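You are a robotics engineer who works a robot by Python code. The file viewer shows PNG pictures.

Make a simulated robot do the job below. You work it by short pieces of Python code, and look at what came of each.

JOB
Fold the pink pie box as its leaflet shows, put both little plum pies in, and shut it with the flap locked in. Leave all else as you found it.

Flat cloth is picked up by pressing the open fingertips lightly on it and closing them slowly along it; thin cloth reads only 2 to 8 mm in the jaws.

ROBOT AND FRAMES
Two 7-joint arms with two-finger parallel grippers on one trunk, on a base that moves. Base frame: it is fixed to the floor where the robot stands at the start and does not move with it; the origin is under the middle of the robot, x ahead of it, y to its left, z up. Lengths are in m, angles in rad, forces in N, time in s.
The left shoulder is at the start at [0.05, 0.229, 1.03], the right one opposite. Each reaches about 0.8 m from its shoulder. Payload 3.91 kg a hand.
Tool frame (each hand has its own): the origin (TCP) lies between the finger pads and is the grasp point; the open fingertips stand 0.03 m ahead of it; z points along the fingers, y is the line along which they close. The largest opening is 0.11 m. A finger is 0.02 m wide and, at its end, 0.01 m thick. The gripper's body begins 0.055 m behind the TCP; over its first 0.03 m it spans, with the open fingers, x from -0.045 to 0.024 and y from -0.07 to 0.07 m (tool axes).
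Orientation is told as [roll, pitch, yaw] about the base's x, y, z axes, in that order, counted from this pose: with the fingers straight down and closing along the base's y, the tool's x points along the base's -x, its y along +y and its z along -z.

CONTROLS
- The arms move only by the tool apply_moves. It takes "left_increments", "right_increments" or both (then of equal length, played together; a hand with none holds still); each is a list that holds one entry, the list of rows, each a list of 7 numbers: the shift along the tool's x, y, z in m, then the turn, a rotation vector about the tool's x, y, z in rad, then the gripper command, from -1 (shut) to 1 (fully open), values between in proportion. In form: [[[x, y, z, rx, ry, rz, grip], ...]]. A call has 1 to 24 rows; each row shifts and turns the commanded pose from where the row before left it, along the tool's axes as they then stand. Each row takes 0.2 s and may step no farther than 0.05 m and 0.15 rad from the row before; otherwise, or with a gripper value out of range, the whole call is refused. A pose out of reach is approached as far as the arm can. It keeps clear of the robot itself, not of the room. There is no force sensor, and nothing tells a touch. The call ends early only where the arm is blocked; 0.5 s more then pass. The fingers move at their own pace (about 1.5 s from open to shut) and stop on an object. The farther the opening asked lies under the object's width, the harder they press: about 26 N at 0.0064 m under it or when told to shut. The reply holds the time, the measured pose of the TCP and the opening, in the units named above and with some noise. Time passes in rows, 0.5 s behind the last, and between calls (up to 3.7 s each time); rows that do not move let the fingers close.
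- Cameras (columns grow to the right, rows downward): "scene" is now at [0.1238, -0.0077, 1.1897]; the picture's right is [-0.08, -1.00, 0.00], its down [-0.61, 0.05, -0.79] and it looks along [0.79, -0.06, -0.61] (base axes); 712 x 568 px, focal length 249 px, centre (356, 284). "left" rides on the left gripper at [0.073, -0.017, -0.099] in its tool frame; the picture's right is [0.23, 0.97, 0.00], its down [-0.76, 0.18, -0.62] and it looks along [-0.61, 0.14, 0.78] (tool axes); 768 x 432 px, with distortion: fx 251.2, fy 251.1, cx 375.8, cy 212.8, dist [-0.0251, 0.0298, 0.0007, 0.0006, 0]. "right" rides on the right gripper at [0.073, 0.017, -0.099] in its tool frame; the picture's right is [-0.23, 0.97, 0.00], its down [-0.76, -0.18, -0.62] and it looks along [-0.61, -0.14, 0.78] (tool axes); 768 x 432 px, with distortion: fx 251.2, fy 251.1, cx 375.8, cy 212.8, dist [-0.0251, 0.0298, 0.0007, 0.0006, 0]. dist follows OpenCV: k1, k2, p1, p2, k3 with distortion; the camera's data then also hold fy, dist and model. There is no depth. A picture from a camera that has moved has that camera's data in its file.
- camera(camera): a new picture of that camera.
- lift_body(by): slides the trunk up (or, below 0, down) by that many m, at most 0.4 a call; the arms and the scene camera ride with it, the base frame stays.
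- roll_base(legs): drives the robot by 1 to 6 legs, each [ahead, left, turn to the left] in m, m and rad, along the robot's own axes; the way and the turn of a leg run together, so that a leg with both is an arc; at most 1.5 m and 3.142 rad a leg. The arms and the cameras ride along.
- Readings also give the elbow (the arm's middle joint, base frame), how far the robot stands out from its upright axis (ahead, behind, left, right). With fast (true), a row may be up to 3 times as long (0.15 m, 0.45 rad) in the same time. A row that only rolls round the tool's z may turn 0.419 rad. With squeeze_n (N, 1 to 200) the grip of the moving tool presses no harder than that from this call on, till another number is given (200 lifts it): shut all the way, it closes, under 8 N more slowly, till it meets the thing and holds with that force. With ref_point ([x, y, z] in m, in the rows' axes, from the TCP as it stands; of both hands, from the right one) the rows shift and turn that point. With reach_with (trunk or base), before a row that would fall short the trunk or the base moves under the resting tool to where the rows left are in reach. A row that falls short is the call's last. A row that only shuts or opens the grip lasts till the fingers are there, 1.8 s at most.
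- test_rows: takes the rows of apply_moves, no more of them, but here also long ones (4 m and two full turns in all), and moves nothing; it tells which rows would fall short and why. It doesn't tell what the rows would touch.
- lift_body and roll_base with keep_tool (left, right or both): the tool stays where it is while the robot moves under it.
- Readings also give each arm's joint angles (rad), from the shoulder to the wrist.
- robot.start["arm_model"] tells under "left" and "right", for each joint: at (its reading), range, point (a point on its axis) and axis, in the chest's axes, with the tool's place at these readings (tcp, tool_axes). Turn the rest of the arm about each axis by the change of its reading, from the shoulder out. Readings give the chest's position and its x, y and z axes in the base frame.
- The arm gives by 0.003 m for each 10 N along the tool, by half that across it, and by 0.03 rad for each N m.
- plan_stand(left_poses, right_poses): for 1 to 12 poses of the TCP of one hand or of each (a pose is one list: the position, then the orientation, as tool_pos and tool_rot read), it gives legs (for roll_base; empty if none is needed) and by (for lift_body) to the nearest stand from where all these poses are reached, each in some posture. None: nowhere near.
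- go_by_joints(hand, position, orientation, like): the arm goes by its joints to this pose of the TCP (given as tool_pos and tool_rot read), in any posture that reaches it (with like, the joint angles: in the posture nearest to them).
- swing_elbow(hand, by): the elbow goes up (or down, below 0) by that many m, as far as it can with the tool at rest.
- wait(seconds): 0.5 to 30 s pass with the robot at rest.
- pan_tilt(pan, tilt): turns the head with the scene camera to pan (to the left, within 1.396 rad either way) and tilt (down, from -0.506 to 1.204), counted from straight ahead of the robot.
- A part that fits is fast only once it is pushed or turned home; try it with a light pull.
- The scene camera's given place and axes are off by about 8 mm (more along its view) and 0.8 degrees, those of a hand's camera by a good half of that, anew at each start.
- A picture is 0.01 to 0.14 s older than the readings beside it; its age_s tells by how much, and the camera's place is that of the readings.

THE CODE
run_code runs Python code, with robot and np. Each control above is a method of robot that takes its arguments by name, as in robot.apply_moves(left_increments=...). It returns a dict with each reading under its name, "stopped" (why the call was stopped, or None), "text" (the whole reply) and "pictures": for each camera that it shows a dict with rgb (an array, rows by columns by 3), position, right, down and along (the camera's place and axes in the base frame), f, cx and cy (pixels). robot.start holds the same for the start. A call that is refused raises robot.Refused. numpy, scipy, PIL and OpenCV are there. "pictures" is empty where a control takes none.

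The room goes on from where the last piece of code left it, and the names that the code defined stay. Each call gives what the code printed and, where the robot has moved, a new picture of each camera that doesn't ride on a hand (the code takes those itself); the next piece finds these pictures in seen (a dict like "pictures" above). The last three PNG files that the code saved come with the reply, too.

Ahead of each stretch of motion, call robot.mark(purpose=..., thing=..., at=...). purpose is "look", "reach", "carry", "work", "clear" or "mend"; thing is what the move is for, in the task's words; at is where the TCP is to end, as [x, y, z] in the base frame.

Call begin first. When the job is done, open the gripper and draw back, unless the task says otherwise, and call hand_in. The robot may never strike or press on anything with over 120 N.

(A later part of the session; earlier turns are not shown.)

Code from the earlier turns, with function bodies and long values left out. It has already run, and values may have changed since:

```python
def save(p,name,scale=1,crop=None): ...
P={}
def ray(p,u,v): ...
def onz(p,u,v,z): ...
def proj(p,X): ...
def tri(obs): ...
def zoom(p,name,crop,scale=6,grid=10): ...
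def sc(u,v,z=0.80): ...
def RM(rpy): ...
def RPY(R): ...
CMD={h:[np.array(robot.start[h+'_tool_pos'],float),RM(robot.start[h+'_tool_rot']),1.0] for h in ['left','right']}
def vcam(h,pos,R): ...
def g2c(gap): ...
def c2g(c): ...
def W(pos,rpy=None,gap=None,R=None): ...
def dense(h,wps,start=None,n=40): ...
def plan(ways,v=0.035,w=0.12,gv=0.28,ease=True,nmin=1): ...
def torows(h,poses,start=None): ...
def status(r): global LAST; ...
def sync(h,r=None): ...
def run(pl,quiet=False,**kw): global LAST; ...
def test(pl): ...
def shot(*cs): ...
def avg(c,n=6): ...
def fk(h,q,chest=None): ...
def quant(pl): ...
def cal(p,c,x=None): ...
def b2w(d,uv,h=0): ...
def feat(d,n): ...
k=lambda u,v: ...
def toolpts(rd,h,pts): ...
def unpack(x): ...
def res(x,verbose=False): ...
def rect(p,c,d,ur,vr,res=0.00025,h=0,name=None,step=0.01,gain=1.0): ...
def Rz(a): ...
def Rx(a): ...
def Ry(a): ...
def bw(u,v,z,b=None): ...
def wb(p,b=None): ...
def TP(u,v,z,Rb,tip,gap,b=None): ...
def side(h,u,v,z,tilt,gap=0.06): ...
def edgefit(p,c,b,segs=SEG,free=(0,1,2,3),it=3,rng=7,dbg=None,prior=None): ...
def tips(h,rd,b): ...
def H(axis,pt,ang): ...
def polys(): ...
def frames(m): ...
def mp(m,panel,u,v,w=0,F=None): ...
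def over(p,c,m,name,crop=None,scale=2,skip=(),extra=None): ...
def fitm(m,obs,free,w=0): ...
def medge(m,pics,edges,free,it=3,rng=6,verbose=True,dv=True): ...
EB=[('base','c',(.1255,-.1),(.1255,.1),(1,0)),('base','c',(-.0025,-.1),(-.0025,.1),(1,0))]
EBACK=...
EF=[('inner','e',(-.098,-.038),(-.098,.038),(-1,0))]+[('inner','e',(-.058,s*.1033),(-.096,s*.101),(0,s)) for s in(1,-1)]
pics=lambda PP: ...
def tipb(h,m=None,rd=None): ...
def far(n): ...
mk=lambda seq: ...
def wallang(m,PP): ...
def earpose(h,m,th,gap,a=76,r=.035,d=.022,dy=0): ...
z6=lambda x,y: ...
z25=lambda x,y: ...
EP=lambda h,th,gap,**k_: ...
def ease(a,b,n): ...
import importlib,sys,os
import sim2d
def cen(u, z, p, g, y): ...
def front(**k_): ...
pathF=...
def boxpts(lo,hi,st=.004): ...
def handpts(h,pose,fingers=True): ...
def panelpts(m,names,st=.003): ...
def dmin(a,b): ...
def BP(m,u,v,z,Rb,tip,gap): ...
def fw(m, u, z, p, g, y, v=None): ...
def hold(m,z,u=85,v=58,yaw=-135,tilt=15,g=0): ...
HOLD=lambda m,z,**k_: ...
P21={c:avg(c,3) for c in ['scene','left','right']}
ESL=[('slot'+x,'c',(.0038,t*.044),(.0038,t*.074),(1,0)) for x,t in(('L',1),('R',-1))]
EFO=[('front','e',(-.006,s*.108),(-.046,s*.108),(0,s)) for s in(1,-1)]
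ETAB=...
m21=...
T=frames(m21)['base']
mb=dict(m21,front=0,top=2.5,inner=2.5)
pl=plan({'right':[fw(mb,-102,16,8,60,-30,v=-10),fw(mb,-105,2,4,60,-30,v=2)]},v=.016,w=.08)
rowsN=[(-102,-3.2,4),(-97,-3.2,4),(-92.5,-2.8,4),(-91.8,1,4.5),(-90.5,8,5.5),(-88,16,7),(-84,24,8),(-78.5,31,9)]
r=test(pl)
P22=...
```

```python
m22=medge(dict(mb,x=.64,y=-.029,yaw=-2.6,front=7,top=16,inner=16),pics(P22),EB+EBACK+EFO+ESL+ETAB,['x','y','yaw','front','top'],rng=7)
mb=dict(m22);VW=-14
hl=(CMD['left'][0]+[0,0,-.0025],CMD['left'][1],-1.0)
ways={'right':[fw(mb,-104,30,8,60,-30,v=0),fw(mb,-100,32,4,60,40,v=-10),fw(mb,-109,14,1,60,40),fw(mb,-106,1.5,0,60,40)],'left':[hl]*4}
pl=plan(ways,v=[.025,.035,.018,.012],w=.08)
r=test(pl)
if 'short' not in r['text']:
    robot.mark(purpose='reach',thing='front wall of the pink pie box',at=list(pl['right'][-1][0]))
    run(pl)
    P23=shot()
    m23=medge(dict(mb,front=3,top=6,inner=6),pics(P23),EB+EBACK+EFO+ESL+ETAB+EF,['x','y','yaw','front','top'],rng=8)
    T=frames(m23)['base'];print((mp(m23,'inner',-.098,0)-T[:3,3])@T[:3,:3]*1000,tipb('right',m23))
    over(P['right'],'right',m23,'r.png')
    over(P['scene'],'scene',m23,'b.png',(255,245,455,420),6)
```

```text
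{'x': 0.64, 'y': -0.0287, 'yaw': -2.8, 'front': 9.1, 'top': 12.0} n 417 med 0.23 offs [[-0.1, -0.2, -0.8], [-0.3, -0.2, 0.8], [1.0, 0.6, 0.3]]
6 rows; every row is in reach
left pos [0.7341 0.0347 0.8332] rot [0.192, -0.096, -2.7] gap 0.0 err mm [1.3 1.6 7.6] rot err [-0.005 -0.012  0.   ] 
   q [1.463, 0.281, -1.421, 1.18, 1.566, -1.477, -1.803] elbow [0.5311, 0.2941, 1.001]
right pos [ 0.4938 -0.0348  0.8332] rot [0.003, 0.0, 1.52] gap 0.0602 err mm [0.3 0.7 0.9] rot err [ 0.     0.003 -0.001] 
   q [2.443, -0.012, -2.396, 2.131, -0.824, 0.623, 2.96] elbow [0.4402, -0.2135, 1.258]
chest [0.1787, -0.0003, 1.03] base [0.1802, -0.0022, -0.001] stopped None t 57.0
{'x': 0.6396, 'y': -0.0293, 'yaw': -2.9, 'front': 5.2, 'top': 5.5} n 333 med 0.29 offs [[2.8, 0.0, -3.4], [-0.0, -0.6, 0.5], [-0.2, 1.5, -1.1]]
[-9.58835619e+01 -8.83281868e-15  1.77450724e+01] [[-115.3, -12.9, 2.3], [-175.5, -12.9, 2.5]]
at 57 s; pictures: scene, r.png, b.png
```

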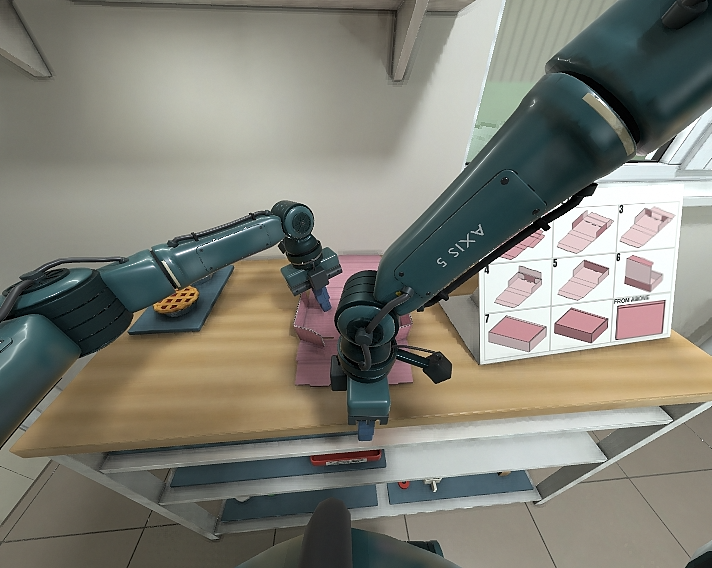

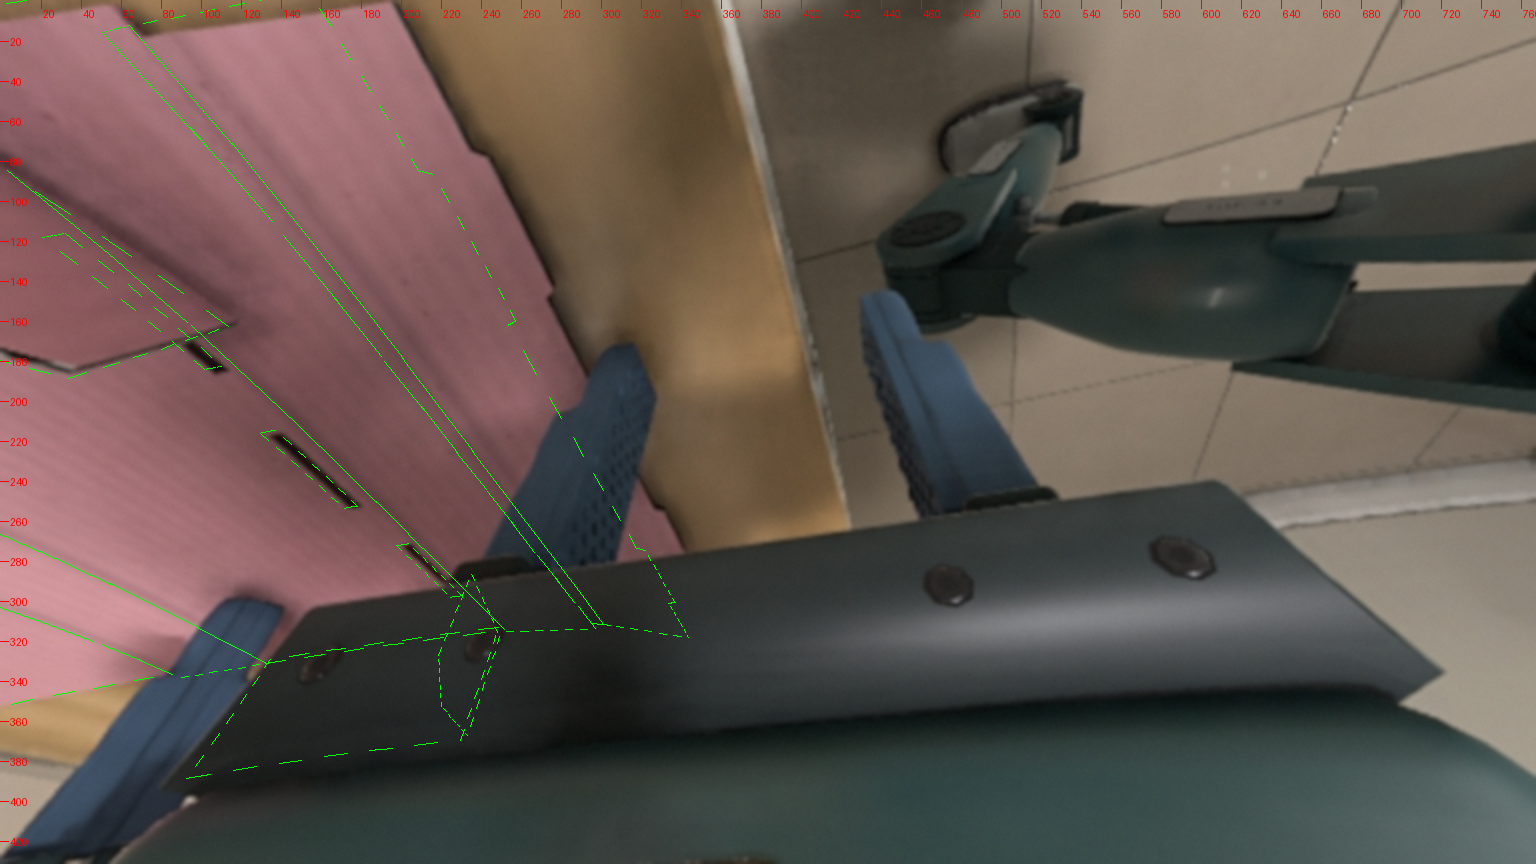

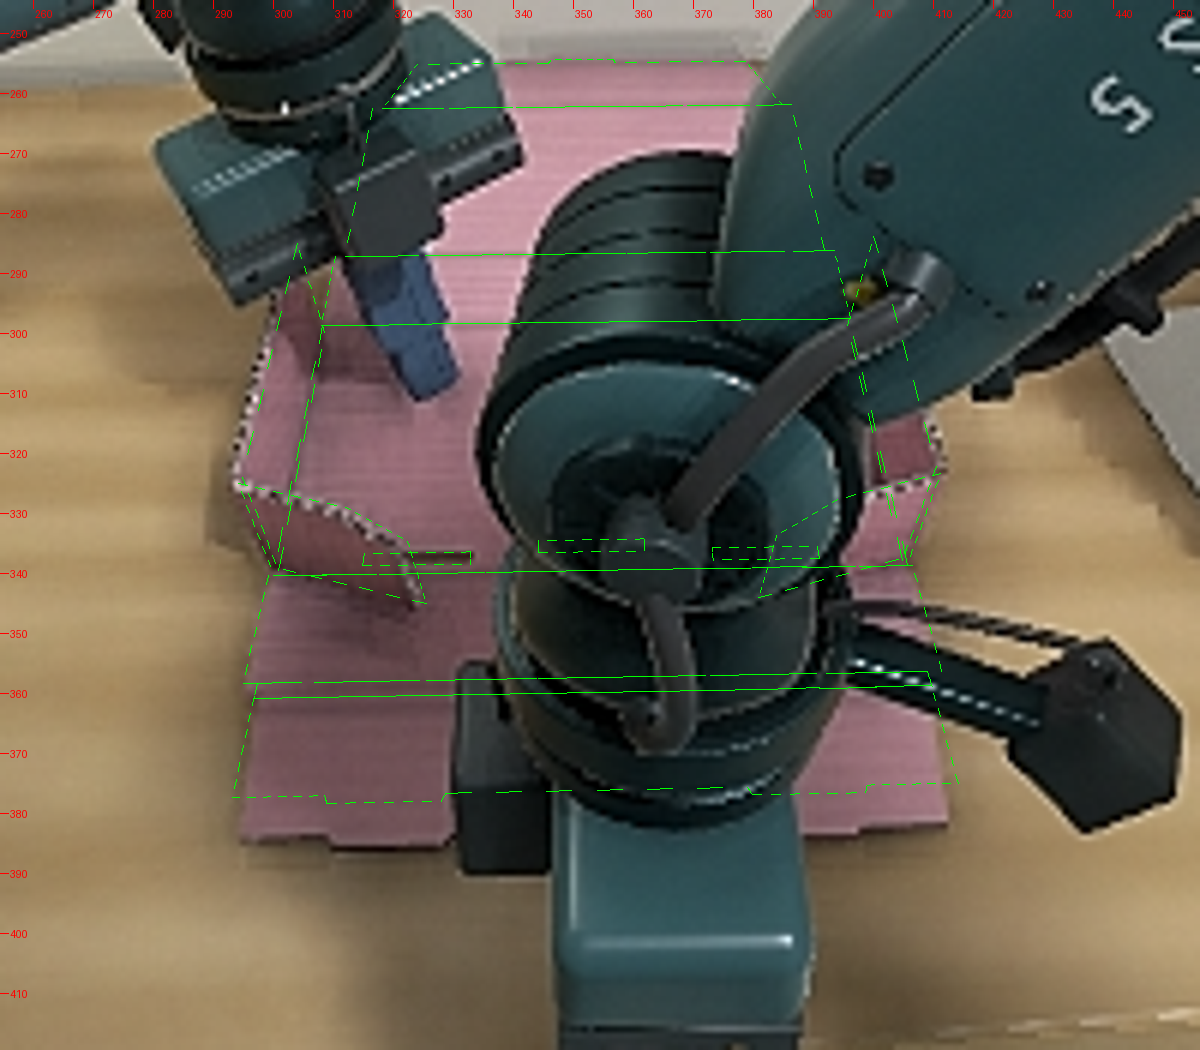

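```python
P23={c:avg(c,3) for c in ['scene','left','right']}
m23=medge(dict(mb,front=0,top=1.5,inner=1.5),pics(P23),EB+EBACK+EFO+ESL+ETAB+EF,['x','y','yaw','front','top'],rng=8)
T=frames(m23)['base'];print((mp(m23,'inner',-.098,0)-T[:3,3])@T[:3,:3]*1000,tipb('right',m23))
over(P['right'],'right',m23,'r.png',(0,0,450,300),3.3)
zoom(P['right'],'a.png',(250,140,350,240),10)
```

```text
{'x': 0.6395, 'y': -0.0292, 'yaw': -2.9, 'front': 4.3, 'top': -7.1} n 341 med 0.24 offs [[0.4, -0.0, -0.9], [0.1, -0.8, 0.5], [-0.7, 0.9, -0.8]]
[-9.78537796e+01  2.10564639e-15  2.15461899e+00] [[-115.2, -12.9, 2.3], [-175.4, -12.9, 2.5]]
at 57 s; pictures: r.png, a.png
```

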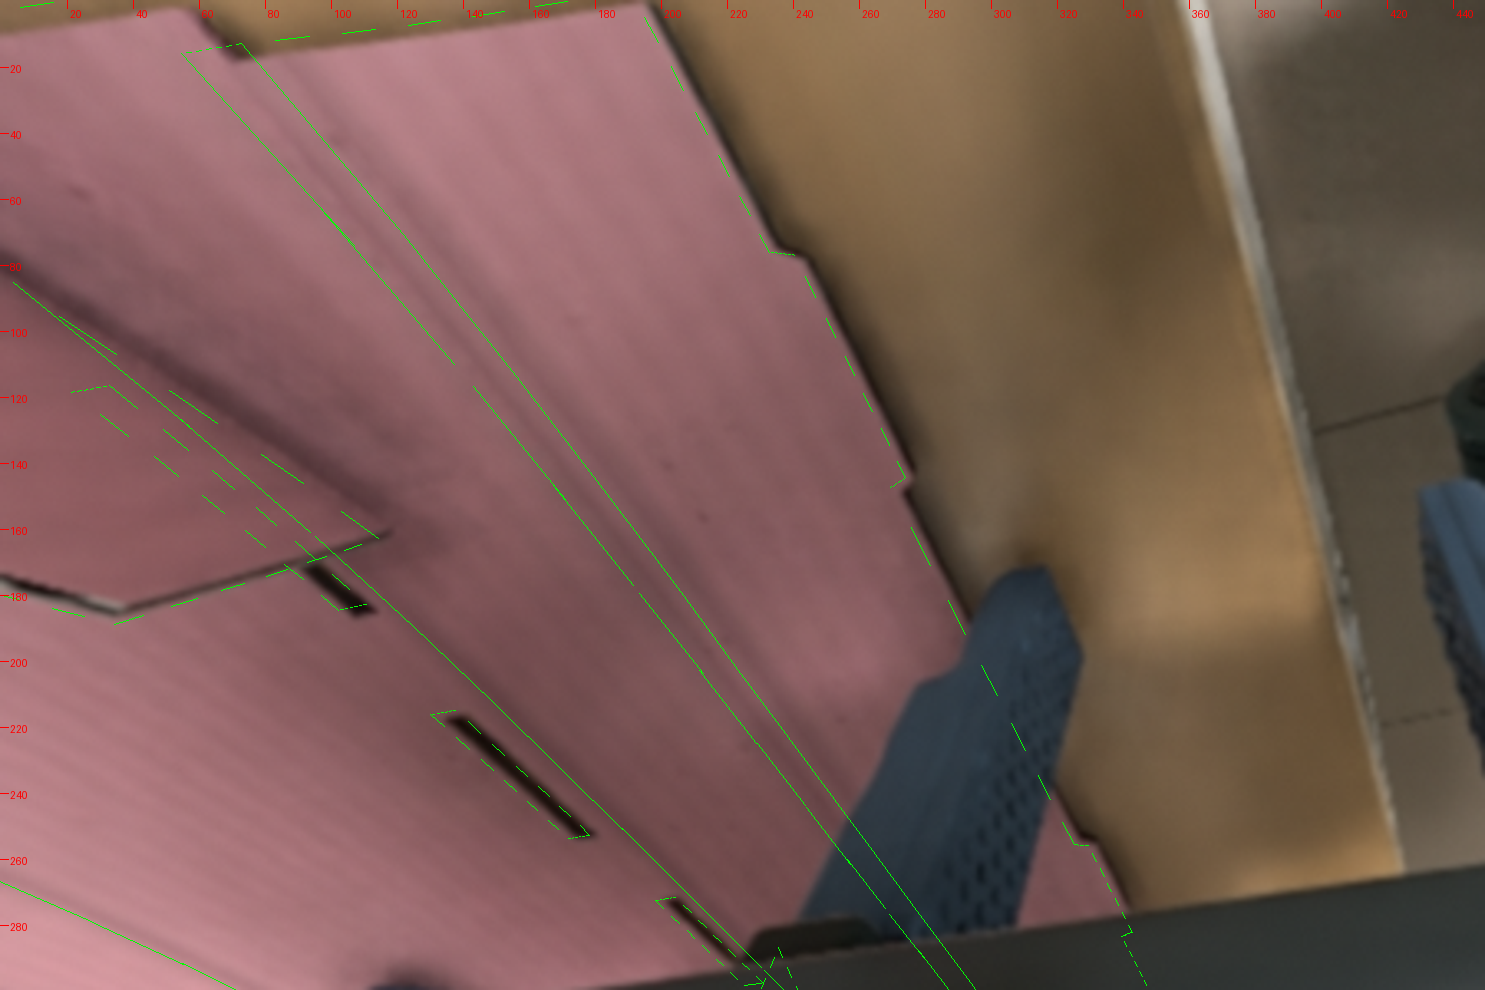

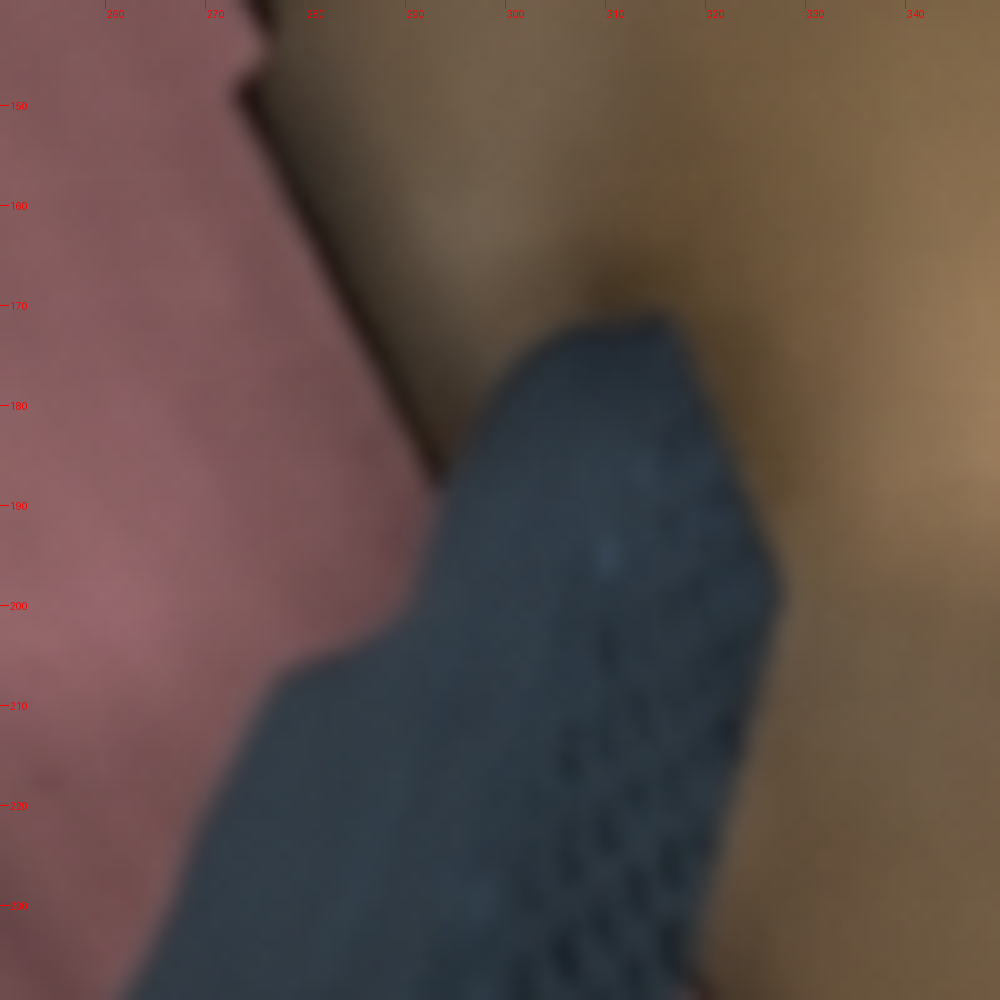

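```python
mb=dict(m23,front=0,top=1.5,inner=1.5)
pl=plan({'right':[fw(mb,-104,14,2,60,40,v=-10),fw(mb,-112,13,3,60,-30,v=1),fw(mb,-105,2,3.5,60,-30,v=3)]},v=[.015,.035,.014],w=.08)
rowsN=[(-102,-3.6,3.5),(-97,-3.6,3.5),(-92.8,-3.2,3.5),(-92,1,4.5),(-90.7,8,5.5),(-88.2,16,7),(-84.2,24,8),(-78.7,31,9),(-72,35.5,10),(-63,37,10),(-55,37,10),(-50,37,10)]
pl['right']+=[fw(mb,u,z,p,60,-30,v=3) for u,z,p in rowsN]
r=test(pl)
if 'short' not in r['text']:
    robot.mark(purpose='mend',thing='front wall of the pink pie box',at=list(pl['right'][-1][0]))
    run(pl)
    P24=shot()
    m24=dict(mb,front=1,top=40,inner=40)
    over(P['right'],'right',m24,'r.png')
    over(P['scene'],'scene',m24,'b.png',(255,245,455,400),6)
```

```text
17 rows; every row is in reach
left pos [0.734  0.0347 0.8333] rot [0.192, -0.095, -2.7] gap 0.0 err mm [1.2 1.6 7.7] rot err [-0.005 -0.013  0.   ] 
   q [1.461, 0.281, -1.421, 1.18, 1.566, -1.477, -1.803] elbow [0.5311, 0.2941, 1.001]
right pos [ 0.612  -0.0243  0.8744] rot [-0.169, 0.004, 1.527] gap 0.0615 err mm [-2.   0.6  1.8] rot err [-0.004  0.006  0.006] 
   q [2.396, 0.002, -2.421, 1.801, -0.853, 0.78, 2.789] elbow [0.4492, -0.2208, 1.2506]
chest [0.1778, -0.0007, 1.0295] base [0.1802, -0.0022, -0.001] stopped None t 60.7
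at 61 s; pictures: scene, r.png, b.png
```

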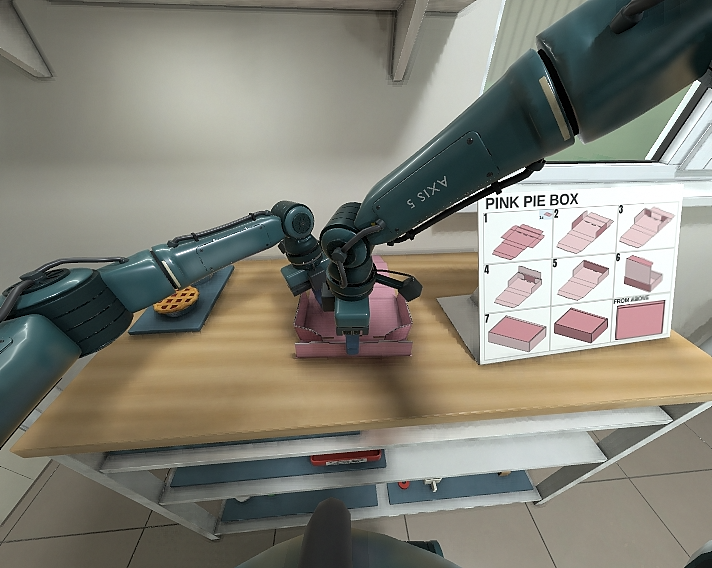

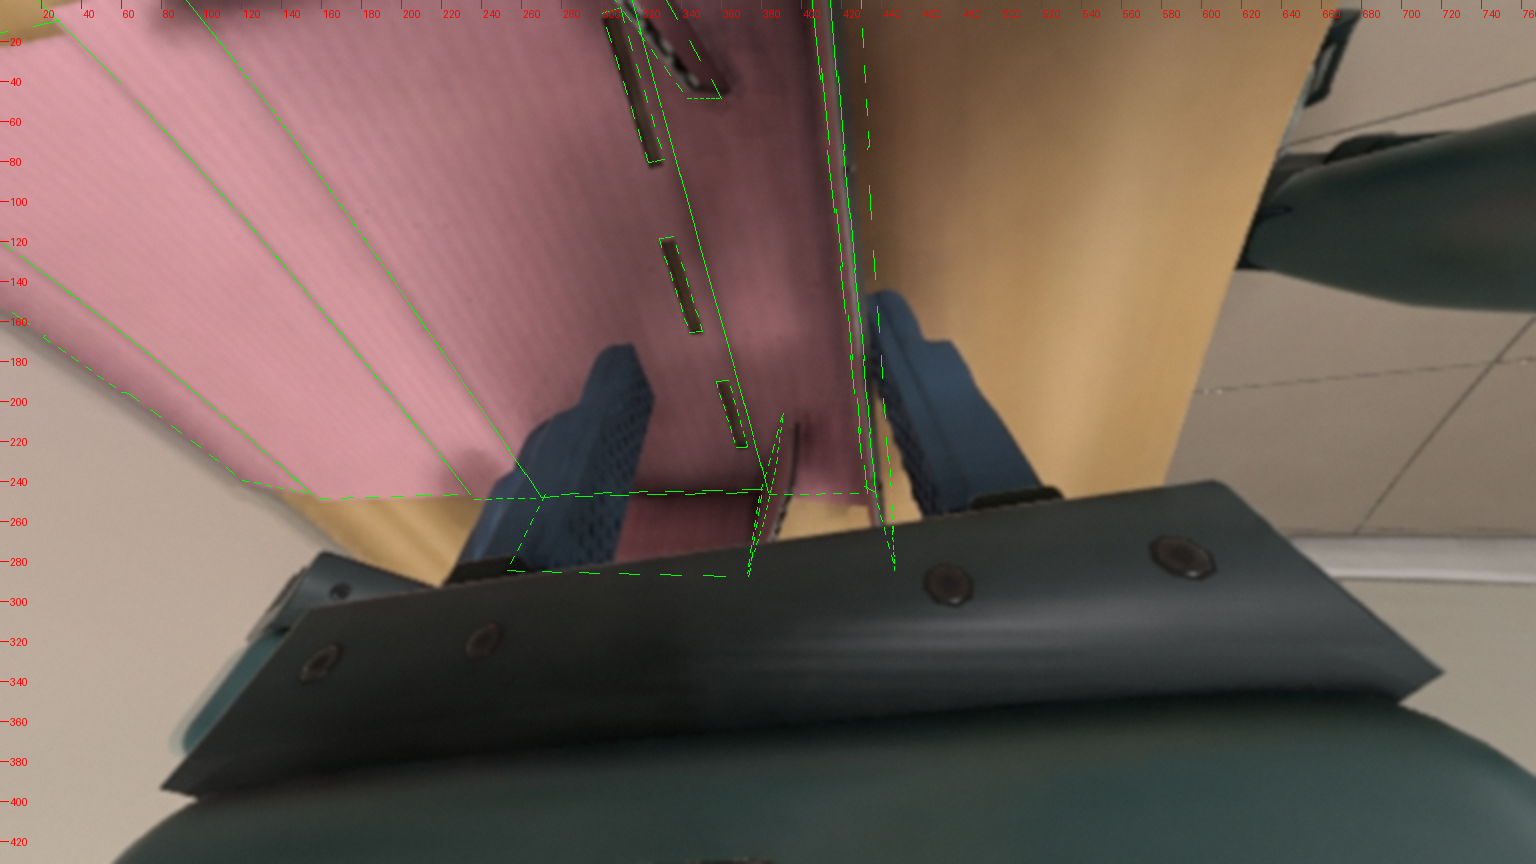

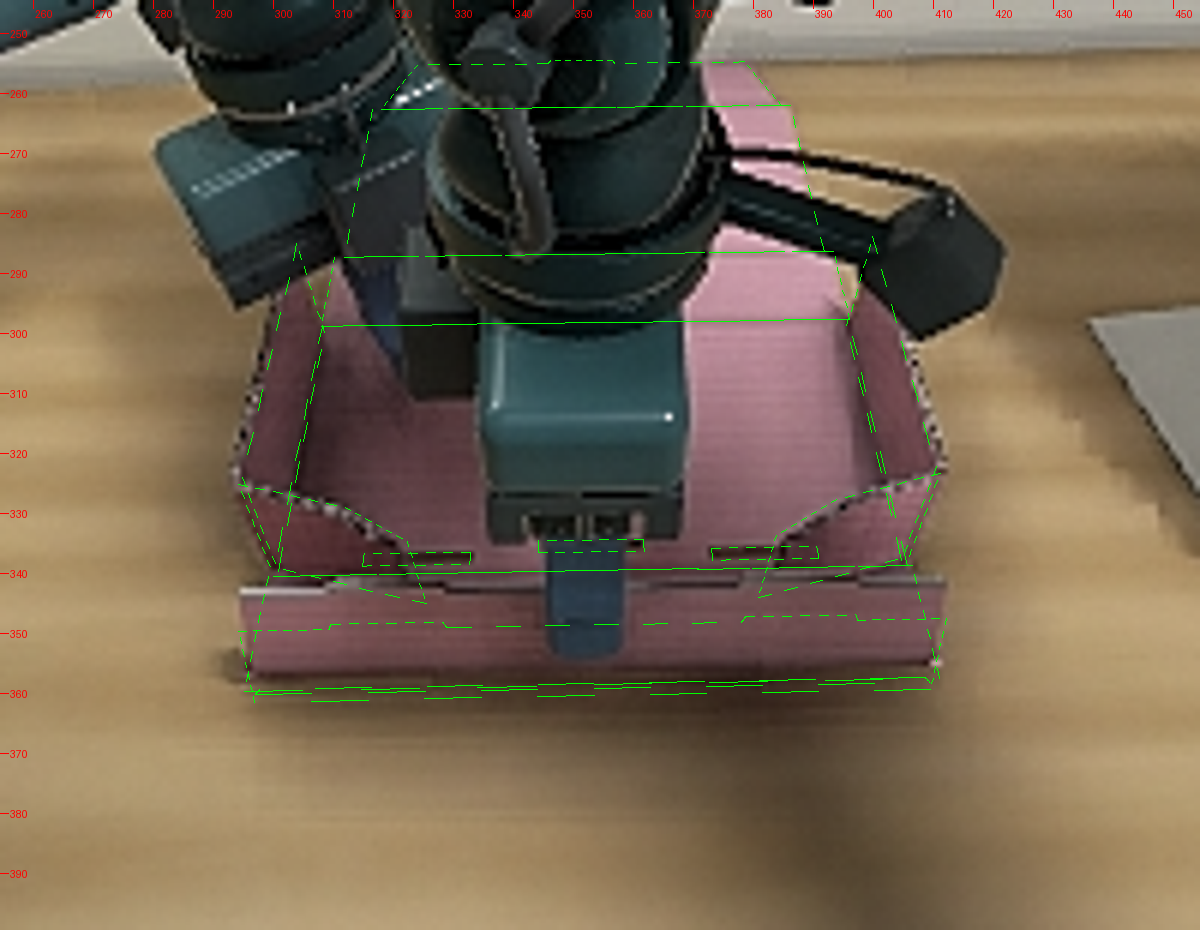

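```python
src=open('sim2d.py').read()
src=src.replace("th=x[:3];e=.5*s.k*(th-r0)**2-.5*s.k*s.al*np.maximum(0,th-tm)**2;","th=x[:3];ov=np.maximum(0,th-tm);e=.5*ku*(np.minimum(th,tm)-r0)**2+Mm*ov+.5*s.k*s.hard*ov**2;")
src=src.replace("r0=s.rest(s.tmax);tm=np.maximum(s.tmax,s.thy)","r0=s.rest(s.tmax);tm=np.maximum(s.tmax,s.thy);Mm=s.k*(1+s.hard*(tm-s.thy));ku=Mm/(tm-r0)")
src=src.replace("s.kc=25.","s.kc=40.;s.hard=.002")
open('sim2d.py','w').write(src);importlib.reload(sim2d)
def front(**k_): return sim2d.Sim((-2.5,0),180,-1,[46,6.5,43],[370]*3,statics=[[(.5,42.5),(.5,5)]],kx=2.2,**k_)
pathF=[(-100,6,0,60,40),(-87,12,4,60,40),(-78,30,8,60,40),(-58,52,10,60,40),(-31,69,10,60,40),(3,73,10,60,40),(27,66,10,60,40),(41,56,10,60,40),
       (32,48,10,46,23),(31,38,10,37,18.5),(26,24,7,31,15.5),(16,15,4,20,10),(5,12,0,6,3)]
for mu in (.5,1.2):
    print('mu',mu)
    s=front(mu=mu,th=[0,16,16],tmax=[10,39,39],rr=2.5)
    for q in pathF: s.go(cen(*q),ds=1.2)
```

```text
Traceback (most recent call last):
  File "code49", line 5, in <module>
    open('sim2d.py','w').write(src);importlib.reload(sim2d)
                                    ~~~~~~~~~~~~~~~~^^^^^^^
ImportError: module sim2d not in sys.modules
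at 61 s; pictures: none, as the robot has not moved
```

```python
import types
sim2d=types.SimpleNamespace();_d={};exec(src,_d);sim2d.Sim=_d['Sim']
def front(**k_): return sim2d.Sim((-2.5,0),180,-1,[46,6.5,43],[370]*3,statics=[[(.5,42.5),(.5,5)]],kx=2.2,**k_)
pathF=[(-100,6,0,60,40),(-87,12,4,60,40),(-78,30,8,60,40),(-58,52,10,60,40),(-31,69,10,60,40),(3,73,10,60,40),(27,66,10,60,40),(41,56,10,60,40),
       (32,48,10,46,23),(31,38,10,37,18.5),(26,24,7,31,15.5),(16,15,4,20,10),(5,12,0,6,3)]
for mu in (.5,1.2):
    print('mu',mu)
    s=front(mu=mu,th=[0,16,16],tmax=[10,39,39],rr=2.5)
    for q in pathF: s.go(cen(*q),ds=1.2)
```

```text
mu 0.5
[-140.    6.    0.   60.] th [-0. 16. 16.] abs 31.0 edge [-91.  24.] F [0. 0.] max 0 []
[-127.    9.    4.   60.] th [-0. 18. 19.] abs 37.0 edge [-89.  28.] F [ 4.6 -2. ] max 5 [('F', 2, 43)]
[-118.   24.    8.   60.] th [ 7. 23. 22.] abs 53.0 edge [-80.  43.] F [2.2 1.5] max 4 [('F', 2, 43)]
[-97.  45.  10.  60.] th [20. 28. 27.] abs 75.0 edge [-61.  63.] F [3.8 2.4] max 5 [('F', 2, 43)]
[-70.  62.  10.  60.] th [43. 29. 27.] abs 99.0 edge [-31.  80.] F [5.6 0.1] max 6 [('F', 2, 33)]
[-36.  66.  10.  60.] th [68. 30. 28.] abs 127.0 edge [ 7. 84.] F [ 5.4 -3.8] max 7 [('F', 2, 31)]
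[-12.  59.  10.  60.] th [87. 32. 29.] abs 149.0 edge [35. 74.] F [ 3.8 -6.6] max 8 [('F', 2, 29)]
[ 2. 49. 10. 60.] th [91. 42. 35.] abs 168.0 edge [45. 60.] F [ 7.  -8.7] max 11 [('F', 2, 28), ('F', 2, 33), ('S', 0, 42)]
[ 9. 44. 10. 46.] th [91. 51. 35.] abs 177.0 edge [47. 52.] F [  5.5 -11.2] max 13 [('F', 2, 28), ('S', 0, 42)]
[13. 35. 10. 37.] th [91. 67. 35.] abs 194.0 edge [46. 38.] F [  2.7 -13. ] max 13 [('F', 2, 27), ('S', 0, 42)]
[11. 22.  7. 31.] th [86. 92. 37.] abs 215.0 edge [36. 22.] F [  0.8 -14. ] max 14 [('F', 2, 30), ('N', 0, 27)]
[ 6. 14.  4. 20.] th [87. 98. 56.] abs 241.0 edge [22.  8.] F [  0.9 -13.9] max 14 [('F', 2, 28), ('N', 0, 20), ('N', 0, 46), ('S', 2, 2)]
[ 2. 12.  0.  6.] th [ 89. 110.  73.] abs 272.0 edge [1. 1.] F [ 5.1 -8.6] max 11 [('F', 1, 6), ('F', 2, 26), ('N', 0, 17), ('N', 0, 46), ('S', 1, 4), ('S', 2, 1)]
mu 1.2
[-140.    6.    0.   60.] th [-0. 16. 16.] abs 31.0 edge [-91.  24.] F [0. 0.] max 0 []
[-127.    9.    4.   60.] th [-0. 18. 18.] abs 36.0 edge [-89.  28.] F [ 5.  -2.4] max 6 [('F', 2, 43)]
[-118.   24.    8.   60.] th [ 8. 23. 22.] abs 53.0 edge [-80.  44.] F [1.5 2.2] max 5 [('F', 2, 43)]
[-97.  45.  10.  60.] th [23. 26. 25.] abs 74.0 edge [-61.  64.] F [2.7 3.6] max 4 [('F', 2, 43)]
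[-70.  62.  10.  60.] th [46. 26. 24.] abs 97.0 edge [-31.  82.] F [4.9 1.7] max 5 [('F', 2, 30)]
[-36.  66.  10.  60.] th [71. 28. 26.] abs 125.0 edge [ 8. 85.] F [ 5.5 -2.3] max 7 [('F', 2, 29)]
[-12.  59.  10.  60.] th [90. 30. 27.] abs 147.0 edge [37. 75.] F [ 4.3 -5.4] max 7 [('F', 2, 27)]
[ 2. 49. 10. 60.] th [91. 43. 33.] abs 168.0 edge [45. 60.] F [14.4 -7.1] max 17 [('F', 2, 24), ('F', 2, 29), ('S', 0, 42)]
[ 9. 44. 10. 46.] th [91. 52. 33.] abs 177.0 edge [47. 52.] F [ 13.  -11.2] max 17 [('F', 2, 24), ('S', 0, 42)]
[13. 35. 10. 37.] th [91. 68. 34.] abs 193.0 edge [46. 38.] F [  9.9 -15.4] max 18 [('F', 2, 23), ('S', 0, 42)]
[11. 22.  7. 31.] th [91. 93. 34.] abs 218.0 edge [39. 19.] F [  4.8 -19.8] max 21 [('F', 2, 24), ('S', 0, 42)]
[ 6. 14.  4. 20.] th [ 91. 113.  35.] abs 239.0 edge [27.  7.] F [ -1.9 -22.3] max 22 [('F', 2, 23), ('N', 0, 23), ('S', 1, 3)]
[ 2. 12.  0.  6.] th [ 91. 126.  53.] abs 270.0 edge [ 4. -1.] F [  2.9 -18.3] max 20 [('F', 1, 6), ('F', 2, 21), ('N', 0, 20), ('N', 0, 46), ('S', 1, 3)]
at 61 s; pictures: none, as the robot has not moved
```

```python
ways={'right':[fw(mb,-96,36,8,60,-30,v=0),fw(mb,-104,42,5,60,40,v=-10),fw(mb,-111,27,3,60,40),fw(mb,-106,14,2,60,40)]}
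pl=plan(ways,v=[.028,.035,.018,.012],w=.08)
robot.mark(purpose='reach',thing='front wall of the pink pie box',at=list(pl['right'][-1][0]))
run(pl)
P25=shot()
m25=dict(mb,front=1,top=15,inner=15)
over(P['right'],'right',m25,'r.png')
over(P['scene'],'scene',m25,'b.png',(255,245,455,420),6)
```

```text
left pos [0.7339 0.0346 0.8332] rot [0.191, -0.096, -2.7] gap 0.0 err mm [1.1 1.5 7.6] rot err [-0.005 -0.011  0.   ] 
   q [1.461, 0.281, -1.421, 1.18, 1.566, -1.477, -1.803] elbow [0.5312, 0.2942, 1.0023]
right pos [ 0.4914 -0.0361  0.8461] rot [-0.04, 0.001, 1.519] gap 0.0601 err mm [-0.6 -0.3  2.7] rot err [-0.001 -0.005 -0.002] 
   q [2.499, -0.012, -2.382, 2.162, -0.834, 0.618, 2.995] elbow [0.4254, -0.2134, 1.272]
chest [0.1783, -0.0007, 1.03] base [0.1802, -0.0022, -0.001] stopped None t 62.5
at 62 s; pictures: scene, r.png, b.png
```

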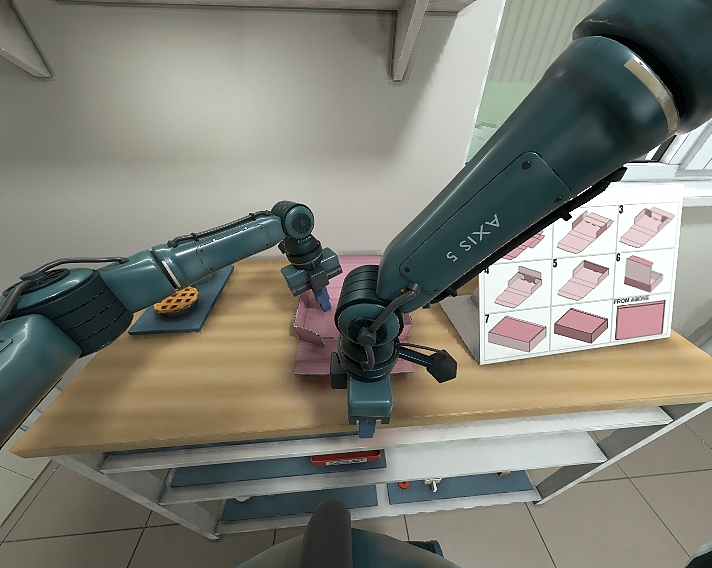

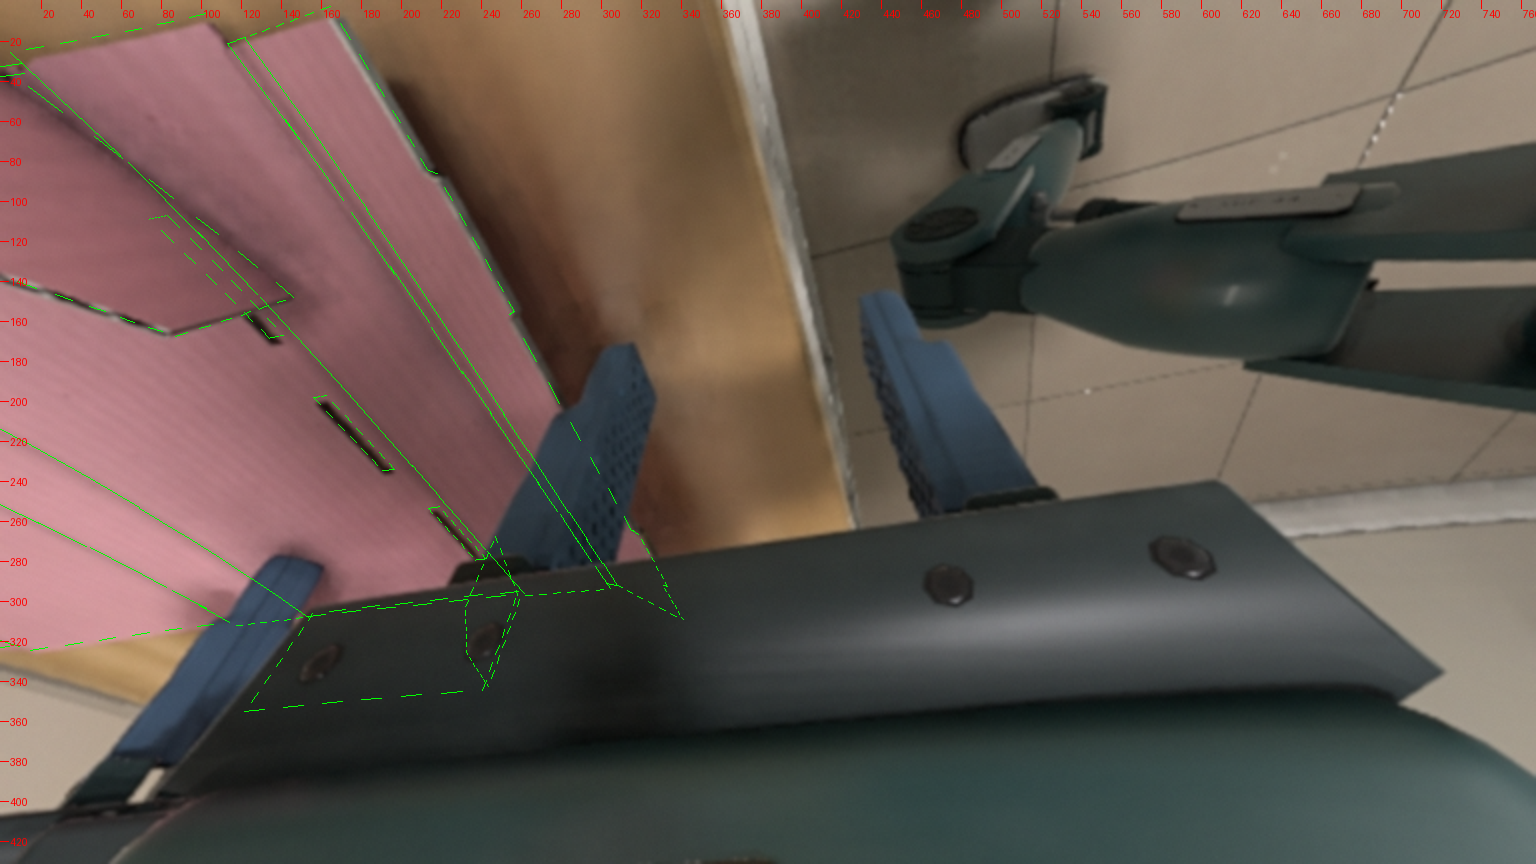

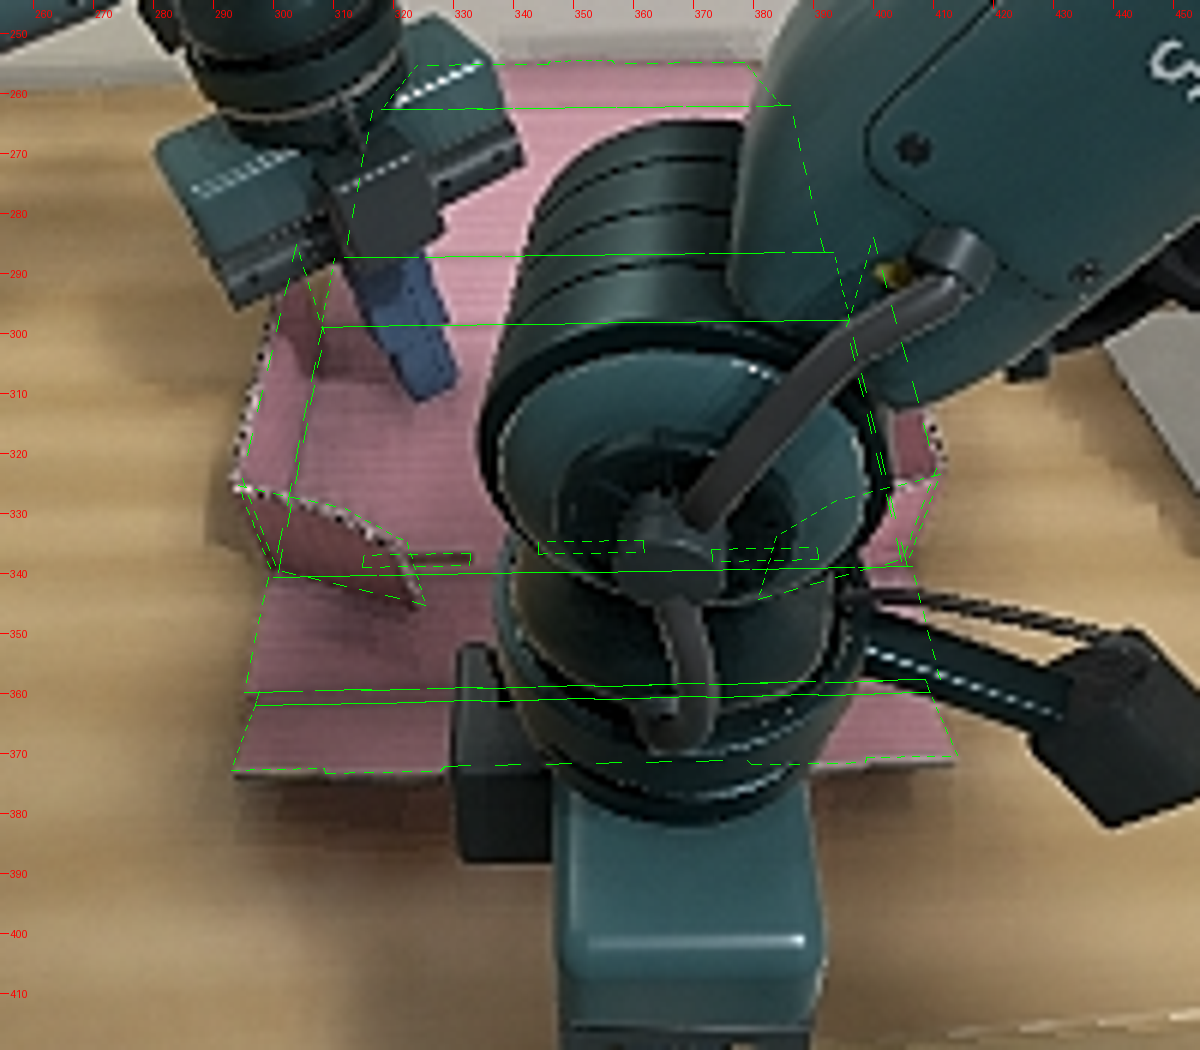

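```python
seq=[(-96,11,2),(-86,13,4),(-77,30,7),(-57,52,9),(-30,69,10),(4,74,10),(27,67,10)]
pl=plan({'right':[fw(mb,u,z,p,60,40) for u,z,p in seq]},v=[.008,.007,.012,.016,.018,.018,.014],w=.08)
r=test(pl)
if 'short' not in r['text']:
    robot.mark(purpose='work',thing='front wall of the pink pie box',at=list(pl['right'][-1][0]))
    run(pl)
    P26=shot()
    m26=dict(mb,front=86,top=31,inner=29,earL=87,earR=87)
    over(P['right'],'right',m26,'r.png');over(P['left'],'left',m26,'l.png')
    over(P['scene'],'scene',m26,'b.png',(255,225,455,380),6)
```

```text
13 rows; every row is in reach
left pos [0.7339 0.0346 0.8332] rot [0.192, -0.095, -2.7] gap 0.0 err mm [1.1 1.5 7.6] rot err [-0.005 -0.013  0.   ] 
   q [1.461, 0.281, -1.421, 1.18, 1.566, -1.477, -1.803] elbow [0.5312, 0.2942, 1.0023]
right pos [ 0.6219 -0.0442  0.8938] rot [-0.18, 0.003, 1.52] gap 0.0603 err mm [ 0.7 -1.9  3.4] rot err [-0.003 -0.005 -0.001] 
   q [2.423, 0.068, -2.424, 1.801, -0.857, 0.822, 2.745] elbow [0.446, -0.2384, 1.2538]
chest [0.1781, -0.0008, 1.0298] base [0.1802, -0.0022, -0.001] stopped None t 65.3
at 65 s; pictures: scene, r.png, l.png, b.png
```

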